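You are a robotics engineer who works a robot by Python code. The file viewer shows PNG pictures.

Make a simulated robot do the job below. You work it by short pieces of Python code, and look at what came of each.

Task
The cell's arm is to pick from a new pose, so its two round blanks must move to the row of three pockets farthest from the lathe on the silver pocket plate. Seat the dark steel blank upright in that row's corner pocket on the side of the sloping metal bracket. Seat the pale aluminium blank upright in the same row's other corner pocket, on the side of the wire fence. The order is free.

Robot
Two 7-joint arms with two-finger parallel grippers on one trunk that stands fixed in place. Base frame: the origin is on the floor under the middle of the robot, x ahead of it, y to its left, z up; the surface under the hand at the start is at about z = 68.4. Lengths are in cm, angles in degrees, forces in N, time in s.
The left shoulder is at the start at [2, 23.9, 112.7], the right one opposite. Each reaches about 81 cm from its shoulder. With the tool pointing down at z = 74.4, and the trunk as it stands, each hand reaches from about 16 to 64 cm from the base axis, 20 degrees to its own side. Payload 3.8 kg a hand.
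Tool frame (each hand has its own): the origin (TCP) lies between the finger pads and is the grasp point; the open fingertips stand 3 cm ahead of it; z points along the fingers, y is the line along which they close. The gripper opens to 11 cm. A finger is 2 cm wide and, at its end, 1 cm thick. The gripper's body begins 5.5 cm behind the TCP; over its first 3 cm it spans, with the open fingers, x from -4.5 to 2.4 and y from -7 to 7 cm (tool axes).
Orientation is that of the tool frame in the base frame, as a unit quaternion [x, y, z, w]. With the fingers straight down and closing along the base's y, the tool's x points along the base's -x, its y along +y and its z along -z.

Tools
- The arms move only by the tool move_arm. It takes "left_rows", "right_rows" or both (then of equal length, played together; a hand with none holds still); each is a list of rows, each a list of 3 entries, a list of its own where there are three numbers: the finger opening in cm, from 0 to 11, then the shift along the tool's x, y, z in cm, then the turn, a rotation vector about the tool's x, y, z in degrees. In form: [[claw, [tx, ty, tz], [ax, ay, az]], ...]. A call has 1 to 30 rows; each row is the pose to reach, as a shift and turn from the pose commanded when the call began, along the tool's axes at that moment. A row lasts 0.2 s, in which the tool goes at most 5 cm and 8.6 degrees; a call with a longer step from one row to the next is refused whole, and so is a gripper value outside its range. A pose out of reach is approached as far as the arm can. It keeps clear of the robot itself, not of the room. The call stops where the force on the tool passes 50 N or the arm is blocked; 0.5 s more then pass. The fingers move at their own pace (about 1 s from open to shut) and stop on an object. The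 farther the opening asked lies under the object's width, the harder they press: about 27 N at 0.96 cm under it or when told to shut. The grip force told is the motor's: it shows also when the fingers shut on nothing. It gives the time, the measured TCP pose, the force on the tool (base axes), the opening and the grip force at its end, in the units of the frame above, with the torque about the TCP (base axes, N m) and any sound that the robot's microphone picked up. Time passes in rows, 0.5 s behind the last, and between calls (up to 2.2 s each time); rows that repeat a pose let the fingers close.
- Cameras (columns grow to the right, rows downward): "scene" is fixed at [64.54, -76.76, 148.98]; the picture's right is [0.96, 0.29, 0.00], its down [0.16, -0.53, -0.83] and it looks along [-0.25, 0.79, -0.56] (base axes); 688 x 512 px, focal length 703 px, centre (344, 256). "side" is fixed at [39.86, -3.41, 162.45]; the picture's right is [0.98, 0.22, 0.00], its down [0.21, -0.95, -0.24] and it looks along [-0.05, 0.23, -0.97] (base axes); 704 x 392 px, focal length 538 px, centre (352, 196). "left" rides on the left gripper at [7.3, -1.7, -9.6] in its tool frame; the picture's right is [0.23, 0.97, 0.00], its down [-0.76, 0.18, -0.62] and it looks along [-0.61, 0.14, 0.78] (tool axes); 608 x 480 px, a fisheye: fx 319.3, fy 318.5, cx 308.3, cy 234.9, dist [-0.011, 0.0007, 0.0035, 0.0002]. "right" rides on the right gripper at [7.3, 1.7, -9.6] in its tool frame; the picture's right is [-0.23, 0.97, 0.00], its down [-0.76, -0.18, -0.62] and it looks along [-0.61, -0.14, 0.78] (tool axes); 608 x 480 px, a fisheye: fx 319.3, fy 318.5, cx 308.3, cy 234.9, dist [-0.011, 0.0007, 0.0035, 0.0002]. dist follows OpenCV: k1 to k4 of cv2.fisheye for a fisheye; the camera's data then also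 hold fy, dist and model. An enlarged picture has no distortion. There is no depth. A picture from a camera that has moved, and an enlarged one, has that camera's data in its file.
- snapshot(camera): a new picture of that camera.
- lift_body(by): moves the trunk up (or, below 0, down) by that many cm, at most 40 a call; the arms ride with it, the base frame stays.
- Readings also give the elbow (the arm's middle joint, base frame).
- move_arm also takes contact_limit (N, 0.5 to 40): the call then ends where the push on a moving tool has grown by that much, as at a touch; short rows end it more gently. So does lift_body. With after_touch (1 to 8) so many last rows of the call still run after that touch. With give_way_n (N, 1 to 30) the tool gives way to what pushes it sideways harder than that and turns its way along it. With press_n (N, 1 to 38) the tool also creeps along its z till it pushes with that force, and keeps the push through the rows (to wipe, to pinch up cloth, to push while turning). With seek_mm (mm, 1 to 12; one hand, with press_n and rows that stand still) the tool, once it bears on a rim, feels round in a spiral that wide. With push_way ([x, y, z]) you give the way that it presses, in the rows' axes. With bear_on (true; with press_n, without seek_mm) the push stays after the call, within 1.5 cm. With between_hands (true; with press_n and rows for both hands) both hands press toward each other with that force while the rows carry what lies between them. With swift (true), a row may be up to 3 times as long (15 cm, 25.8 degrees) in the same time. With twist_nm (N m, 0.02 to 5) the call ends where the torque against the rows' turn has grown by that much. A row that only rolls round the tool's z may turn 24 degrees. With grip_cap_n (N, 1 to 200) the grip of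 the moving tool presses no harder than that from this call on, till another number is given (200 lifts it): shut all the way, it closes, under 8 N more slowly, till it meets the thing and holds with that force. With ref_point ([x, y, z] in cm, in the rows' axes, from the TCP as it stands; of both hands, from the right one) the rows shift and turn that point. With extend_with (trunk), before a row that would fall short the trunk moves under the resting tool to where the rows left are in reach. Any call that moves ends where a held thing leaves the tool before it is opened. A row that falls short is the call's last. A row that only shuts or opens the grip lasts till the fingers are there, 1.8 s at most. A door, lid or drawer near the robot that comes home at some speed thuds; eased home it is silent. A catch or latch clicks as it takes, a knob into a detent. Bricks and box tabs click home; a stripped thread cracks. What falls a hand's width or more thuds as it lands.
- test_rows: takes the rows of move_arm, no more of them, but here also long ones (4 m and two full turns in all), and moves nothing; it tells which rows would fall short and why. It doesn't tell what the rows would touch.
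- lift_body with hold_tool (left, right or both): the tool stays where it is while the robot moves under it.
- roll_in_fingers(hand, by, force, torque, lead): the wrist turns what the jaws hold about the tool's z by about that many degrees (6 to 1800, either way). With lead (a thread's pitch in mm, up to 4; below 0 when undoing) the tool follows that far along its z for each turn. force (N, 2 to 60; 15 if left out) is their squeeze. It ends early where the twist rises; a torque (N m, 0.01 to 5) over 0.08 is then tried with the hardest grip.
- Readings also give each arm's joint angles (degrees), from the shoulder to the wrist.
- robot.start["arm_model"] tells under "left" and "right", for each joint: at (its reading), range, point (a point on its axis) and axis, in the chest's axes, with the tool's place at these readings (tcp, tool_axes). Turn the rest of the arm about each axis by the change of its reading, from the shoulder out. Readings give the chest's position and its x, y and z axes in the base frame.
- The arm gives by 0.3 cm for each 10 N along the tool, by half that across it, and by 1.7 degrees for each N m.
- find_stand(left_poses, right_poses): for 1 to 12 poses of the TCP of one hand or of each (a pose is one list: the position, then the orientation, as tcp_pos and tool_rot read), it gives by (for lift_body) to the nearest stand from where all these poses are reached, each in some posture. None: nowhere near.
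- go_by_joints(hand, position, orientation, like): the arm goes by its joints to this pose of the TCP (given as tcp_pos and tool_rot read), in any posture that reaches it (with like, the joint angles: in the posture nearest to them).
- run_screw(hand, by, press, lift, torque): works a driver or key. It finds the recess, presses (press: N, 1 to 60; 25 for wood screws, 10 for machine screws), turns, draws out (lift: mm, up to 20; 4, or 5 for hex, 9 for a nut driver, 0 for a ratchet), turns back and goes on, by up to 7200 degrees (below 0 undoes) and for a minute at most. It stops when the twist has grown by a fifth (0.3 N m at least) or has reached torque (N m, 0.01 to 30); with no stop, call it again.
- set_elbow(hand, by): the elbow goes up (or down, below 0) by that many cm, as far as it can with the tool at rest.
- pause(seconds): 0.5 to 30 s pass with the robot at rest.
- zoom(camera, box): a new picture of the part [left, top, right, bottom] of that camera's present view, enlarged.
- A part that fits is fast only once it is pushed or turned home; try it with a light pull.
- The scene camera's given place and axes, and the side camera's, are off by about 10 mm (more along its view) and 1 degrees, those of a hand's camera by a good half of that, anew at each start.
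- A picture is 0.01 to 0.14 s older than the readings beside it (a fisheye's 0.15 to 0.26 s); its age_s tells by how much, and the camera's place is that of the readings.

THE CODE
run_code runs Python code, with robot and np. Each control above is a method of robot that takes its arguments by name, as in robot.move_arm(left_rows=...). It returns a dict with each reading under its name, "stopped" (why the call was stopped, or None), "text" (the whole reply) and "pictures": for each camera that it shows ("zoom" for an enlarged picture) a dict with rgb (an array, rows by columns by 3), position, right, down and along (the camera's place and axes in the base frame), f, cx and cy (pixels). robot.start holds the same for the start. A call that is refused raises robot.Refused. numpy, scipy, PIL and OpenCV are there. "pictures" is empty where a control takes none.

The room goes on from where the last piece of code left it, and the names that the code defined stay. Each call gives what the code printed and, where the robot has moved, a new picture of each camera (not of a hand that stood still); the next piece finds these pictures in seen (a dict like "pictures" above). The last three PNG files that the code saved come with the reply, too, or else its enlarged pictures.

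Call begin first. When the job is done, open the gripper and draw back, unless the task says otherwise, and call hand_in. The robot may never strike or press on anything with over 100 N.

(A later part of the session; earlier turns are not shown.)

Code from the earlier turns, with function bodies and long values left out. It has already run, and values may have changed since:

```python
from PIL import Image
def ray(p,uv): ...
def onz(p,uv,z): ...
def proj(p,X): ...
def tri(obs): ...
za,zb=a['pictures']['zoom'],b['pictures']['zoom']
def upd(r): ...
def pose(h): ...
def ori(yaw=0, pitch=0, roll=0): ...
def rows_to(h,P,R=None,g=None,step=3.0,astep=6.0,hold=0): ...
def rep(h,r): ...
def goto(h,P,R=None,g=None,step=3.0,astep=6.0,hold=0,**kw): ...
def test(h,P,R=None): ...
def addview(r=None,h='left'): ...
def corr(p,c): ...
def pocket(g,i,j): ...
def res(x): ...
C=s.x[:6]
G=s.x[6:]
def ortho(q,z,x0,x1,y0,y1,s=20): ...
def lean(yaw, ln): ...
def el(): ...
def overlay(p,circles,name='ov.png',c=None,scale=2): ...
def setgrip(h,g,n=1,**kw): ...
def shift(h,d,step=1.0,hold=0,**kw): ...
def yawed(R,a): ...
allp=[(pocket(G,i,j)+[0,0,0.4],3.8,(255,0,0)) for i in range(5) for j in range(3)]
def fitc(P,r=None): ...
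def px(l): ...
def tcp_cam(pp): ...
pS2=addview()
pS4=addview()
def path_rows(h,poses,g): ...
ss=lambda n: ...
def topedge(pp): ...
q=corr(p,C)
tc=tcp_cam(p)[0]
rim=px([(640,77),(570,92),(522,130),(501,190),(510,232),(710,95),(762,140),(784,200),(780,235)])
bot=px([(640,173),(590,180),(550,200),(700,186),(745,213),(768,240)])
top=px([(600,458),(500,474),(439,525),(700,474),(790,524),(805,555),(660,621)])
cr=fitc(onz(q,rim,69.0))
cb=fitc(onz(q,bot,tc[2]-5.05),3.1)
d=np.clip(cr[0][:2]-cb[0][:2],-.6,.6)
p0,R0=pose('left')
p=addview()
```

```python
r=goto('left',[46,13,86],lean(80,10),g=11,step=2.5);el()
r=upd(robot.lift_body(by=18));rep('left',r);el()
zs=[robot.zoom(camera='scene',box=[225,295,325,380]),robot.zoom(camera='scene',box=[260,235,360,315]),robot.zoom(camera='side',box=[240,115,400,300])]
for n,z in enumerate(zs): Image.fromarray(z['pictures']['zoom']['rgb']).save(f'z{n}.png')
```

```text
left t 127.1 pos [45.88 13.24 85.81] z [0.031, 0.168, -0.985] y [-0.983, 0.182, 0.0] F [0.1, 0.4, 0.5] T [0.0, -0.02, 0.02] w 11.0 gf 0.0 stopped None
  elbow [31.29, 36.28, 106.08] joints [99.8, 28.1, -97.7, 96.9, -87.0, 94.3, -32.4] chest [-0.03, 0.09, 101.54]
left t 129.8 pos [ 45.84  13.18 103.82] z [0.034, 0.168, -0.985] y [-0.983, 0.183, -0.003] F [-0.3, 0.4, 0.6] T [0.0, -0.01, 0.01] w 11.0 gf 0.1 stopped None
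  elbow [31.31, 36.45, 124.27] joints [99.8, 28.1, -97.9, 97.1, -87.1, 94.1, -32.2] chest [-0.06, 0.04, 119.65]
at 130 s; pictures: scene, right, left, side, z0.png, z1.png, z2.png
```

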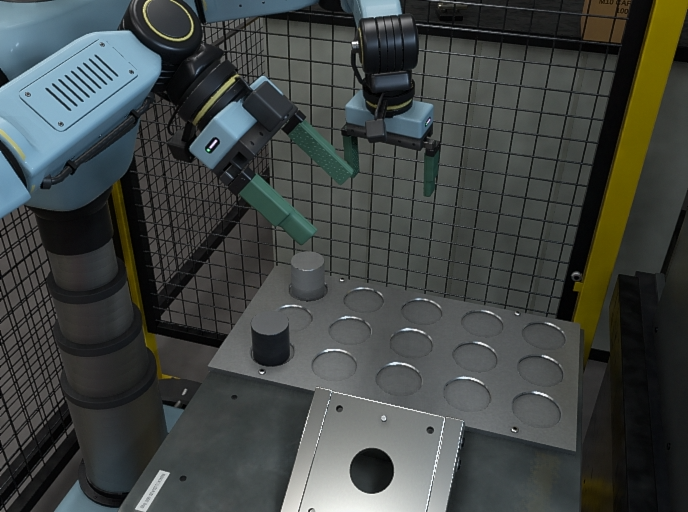

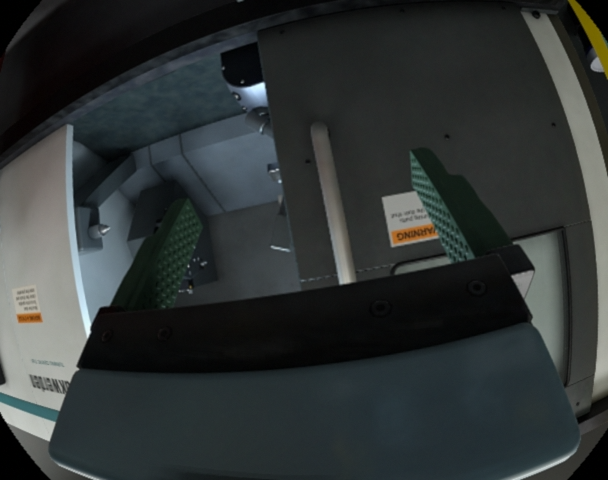

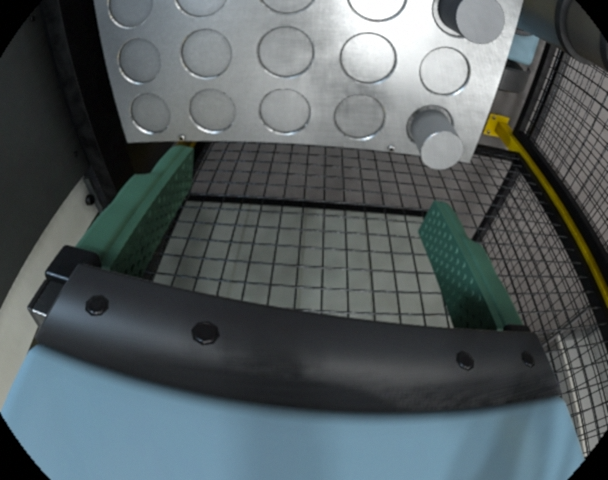

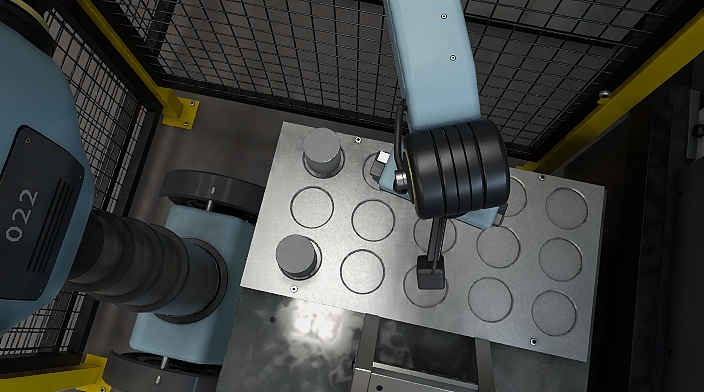

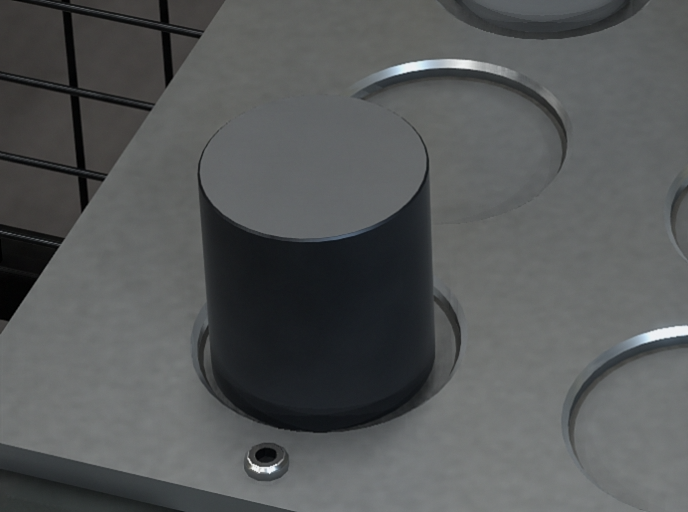

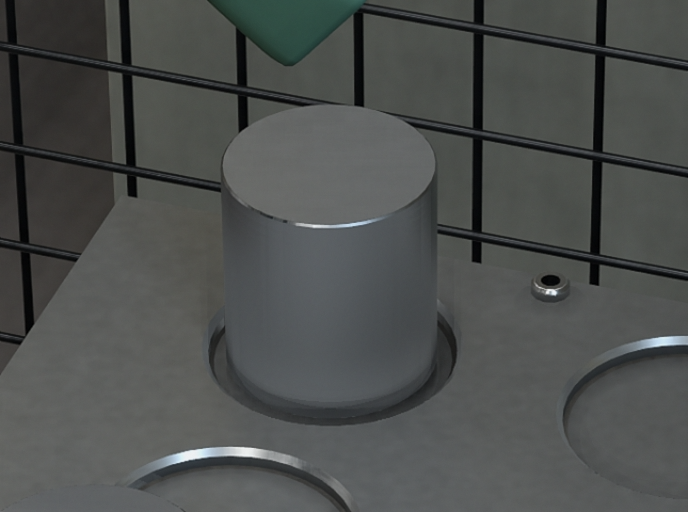

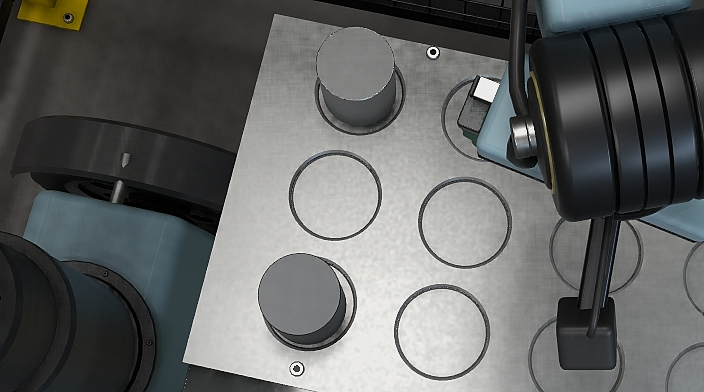

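```python
Z=[z['pictures']['zoom'] for z in zs]
print('alu top',tri([(Z[1],(329,165)),(Z[2],(355,63))]))
print('steel top',tri([(Z[0],(314,168)),(Z[2],(299,293))]))
print('alu pocket',tri([(Z[1],(333,347)),(Z[2],(360,90))]))
print('steel pocket',tri([(Z[0],(328,345)),(Z[2],(310,303))]))
# original, same cameras
print('orig steel top',tri([(za,(451,275)),(zb,(264,268))]),'pocket',tri([(za,(436,278)),(zb,(251,354))]))
r=goto('left',[40,8,92],lean(150,10),step=2.5);el()
r=goto('left',[36,7,84],lean(150,10),step=2.0);el()
p=addview()
uv=proj(corr(p,C),[28.5,7,72])[0];print(uv)
z=robot.zoom(camera='left',box=[int(uv[0]-100),max(0,int(uv[1]-85)),int(uv[0]+100),int(uv[1]+85)])
```

```text
alu top (array([27.33, 24.61, 76.  ]), [1.0364814722932467, 1.036481472293244])
steel top (array([27.43,  5.77, 75.86]), [0.9728450127299885, 0.9728450127299884])
alu pocket (array([27.4 , 24.4 , 69.63]), [1.094624311981713, 1.094624311981716])
steel pocket (array([27.55,  5.82, 69.48]), [1.0856676342915919, 1.0856676342915936])
orig steel top (array([60.65,  6.09, 75.81]), [1.1769036749660995, 1.176903674966108]) pocket (array([60.57,  6.08, 69.38]), [1.166871527714433, 1.166871527714462])
left t 132.6 pos [40.02  8.   92.08] z [-0.148, 0.088, -0.985] y [-0.491, -0.871, -0.004] F [-0.7, 0.3, -0.7] T [-0.04, -0.03, 0.0] w 11.0 gf 0.0 stopped None
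  elbow [32.65, 33.88, 117.38] joints [86.7, 22.9, -101.4, 97.6, -87.7, 84.8, 45.1] chest [-0.06, 0.02, 119.66]
left t 134.0 pos [36.09  7.04 84.02] z [-0.152, 0.088, -0.984] y [-0.5, -0.866, -0.0] F [0.1, 0.2, 0.4] T [0.0, -0.01, -0.01] w 11.0 gf 0.0 stopped None
  elbow [32.29, 32.69, 113.19] joints [79.2, 20.6, -107.6, 99.3, -96.1, 77.2, 50.4] chest [-0.07, -0.07, 119.67]
[348.15 180.69]
at 134 s; pictures: scene, left, side, 188_zoom.png
```

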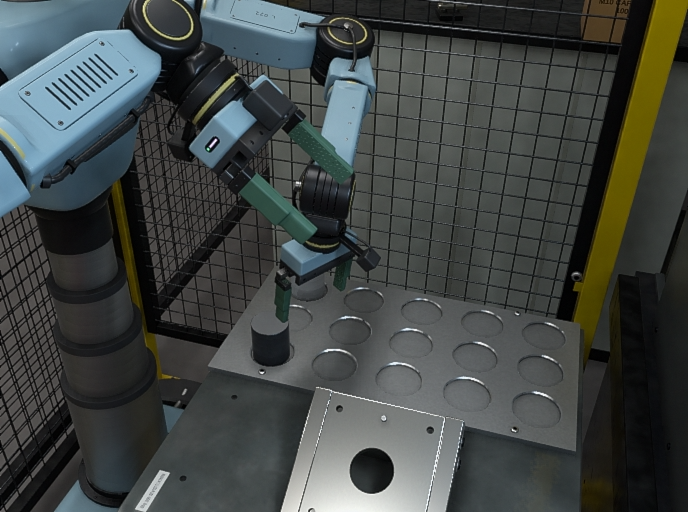

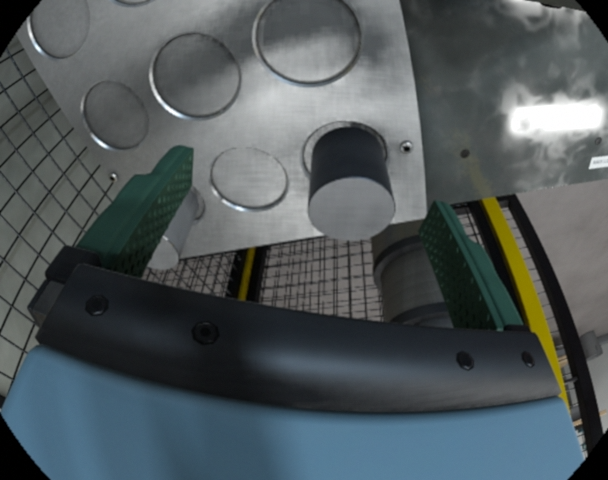

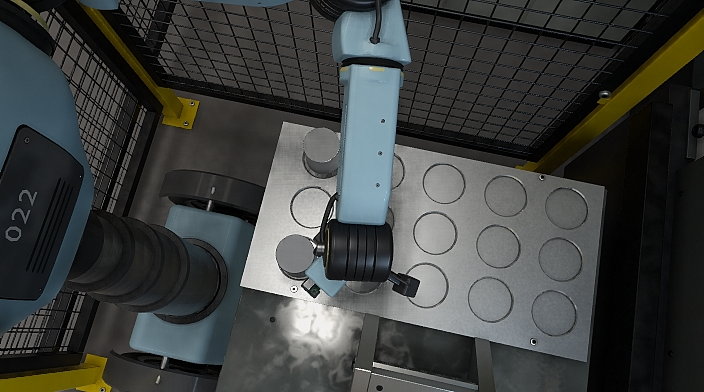

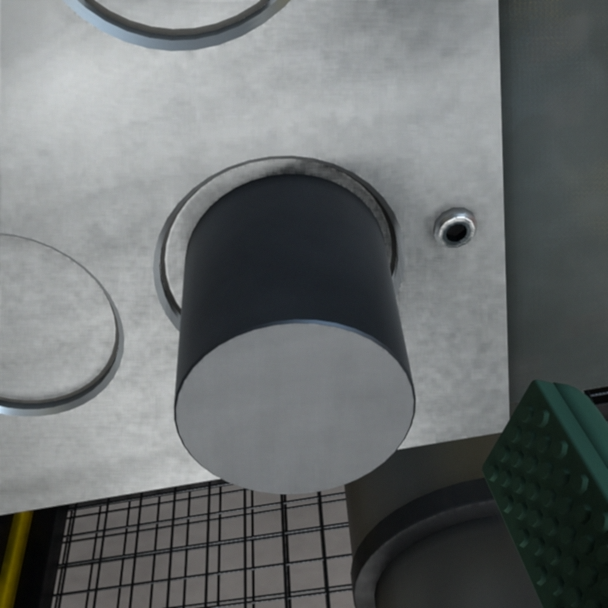

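```python
r=goto('left',[48,15,100],lean(80,5),step=2.5);el()
r=upd(robot.pause(seconds=2));rep('left',r);rep('right',r)
z=robot.zoom(camera='scene',box=[200,230,400,390])
```

```text
left t 137.1 pos [ 48.03  15.13 100.01] z [0.017, 0.085, -0.996] y [-0.984, 0.176, -0.002] F [0.7, 0.3, 0.2] T [-0.01, 0.0, 0.02] w 11.0 gf 0.1 stopped None
  elbow [30.95, 38.0, 122.87] joints [96.6, 31.3, -100.7, 93.7, -87.9, 86.3, -38.3] chest [-0.07, -0.07, 119.65]
left t 139.1 pos [ 48.02  15.14 100.01] z [0.017, 0.085, -0.996] y [-0.984, 0.176, -0.002] F [0.1, 0.3, -0.3] T [-0.02, 0.01, -0.03] w 11.0 gf 0.1 stopped None
right t 139.1 pos [ 44.9  -19.92 117.88] z [0.767, 0.003, -0.642] y [0.0, 1.0, 0.004] F [-0.5, 0.8, -0.3] T [-0.01, 0.01, 0.01] w 11.0 gf 0.1 stopped None
at 139 s; pictures: scene, left, side, 192_zoom.png
```

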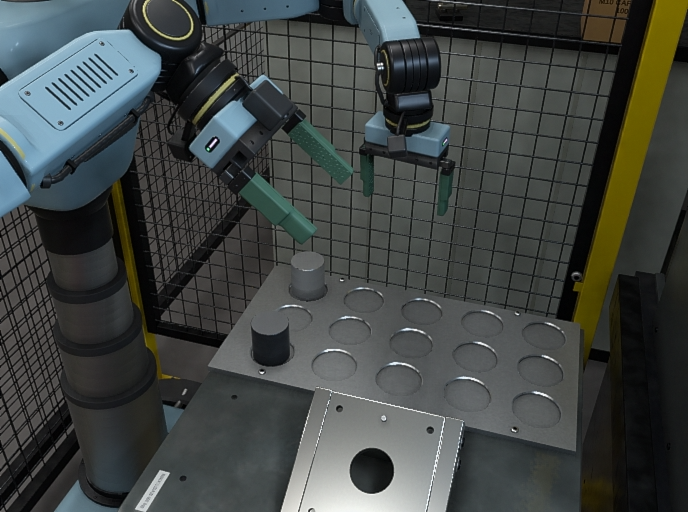

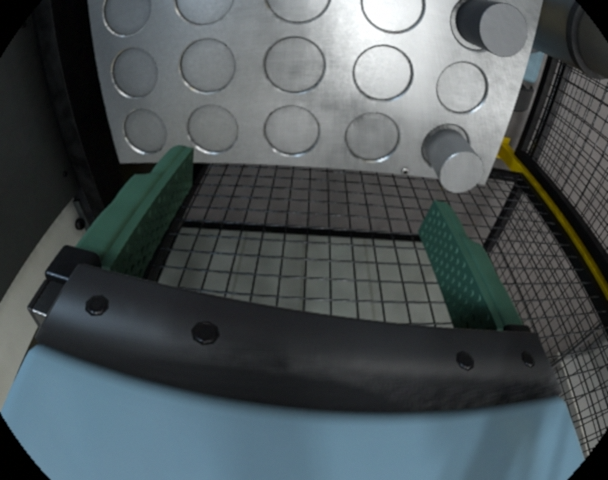

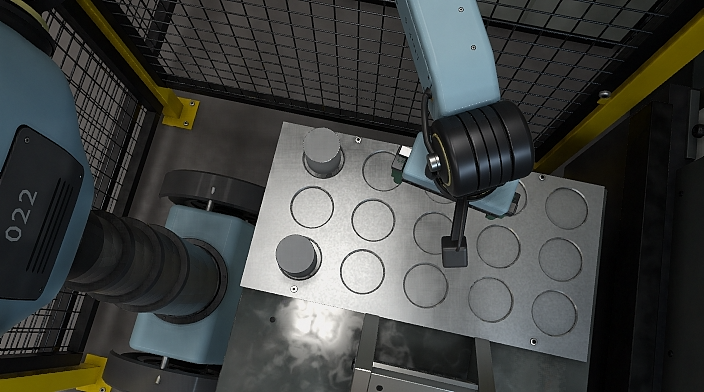

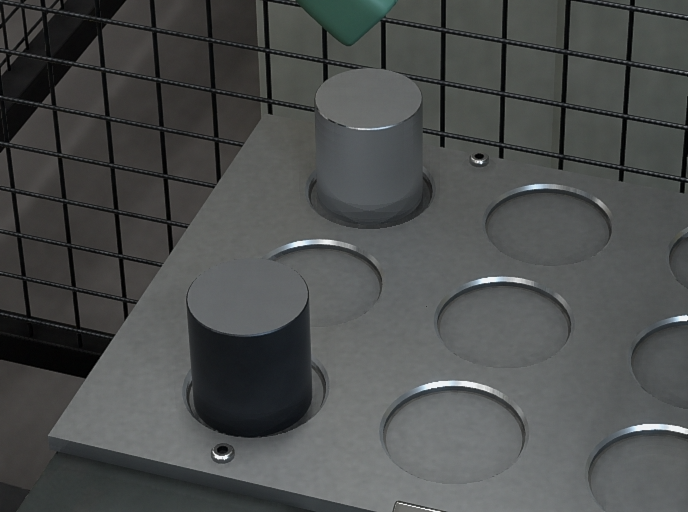

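Request:
hand_in()

```text
Handed in.
```

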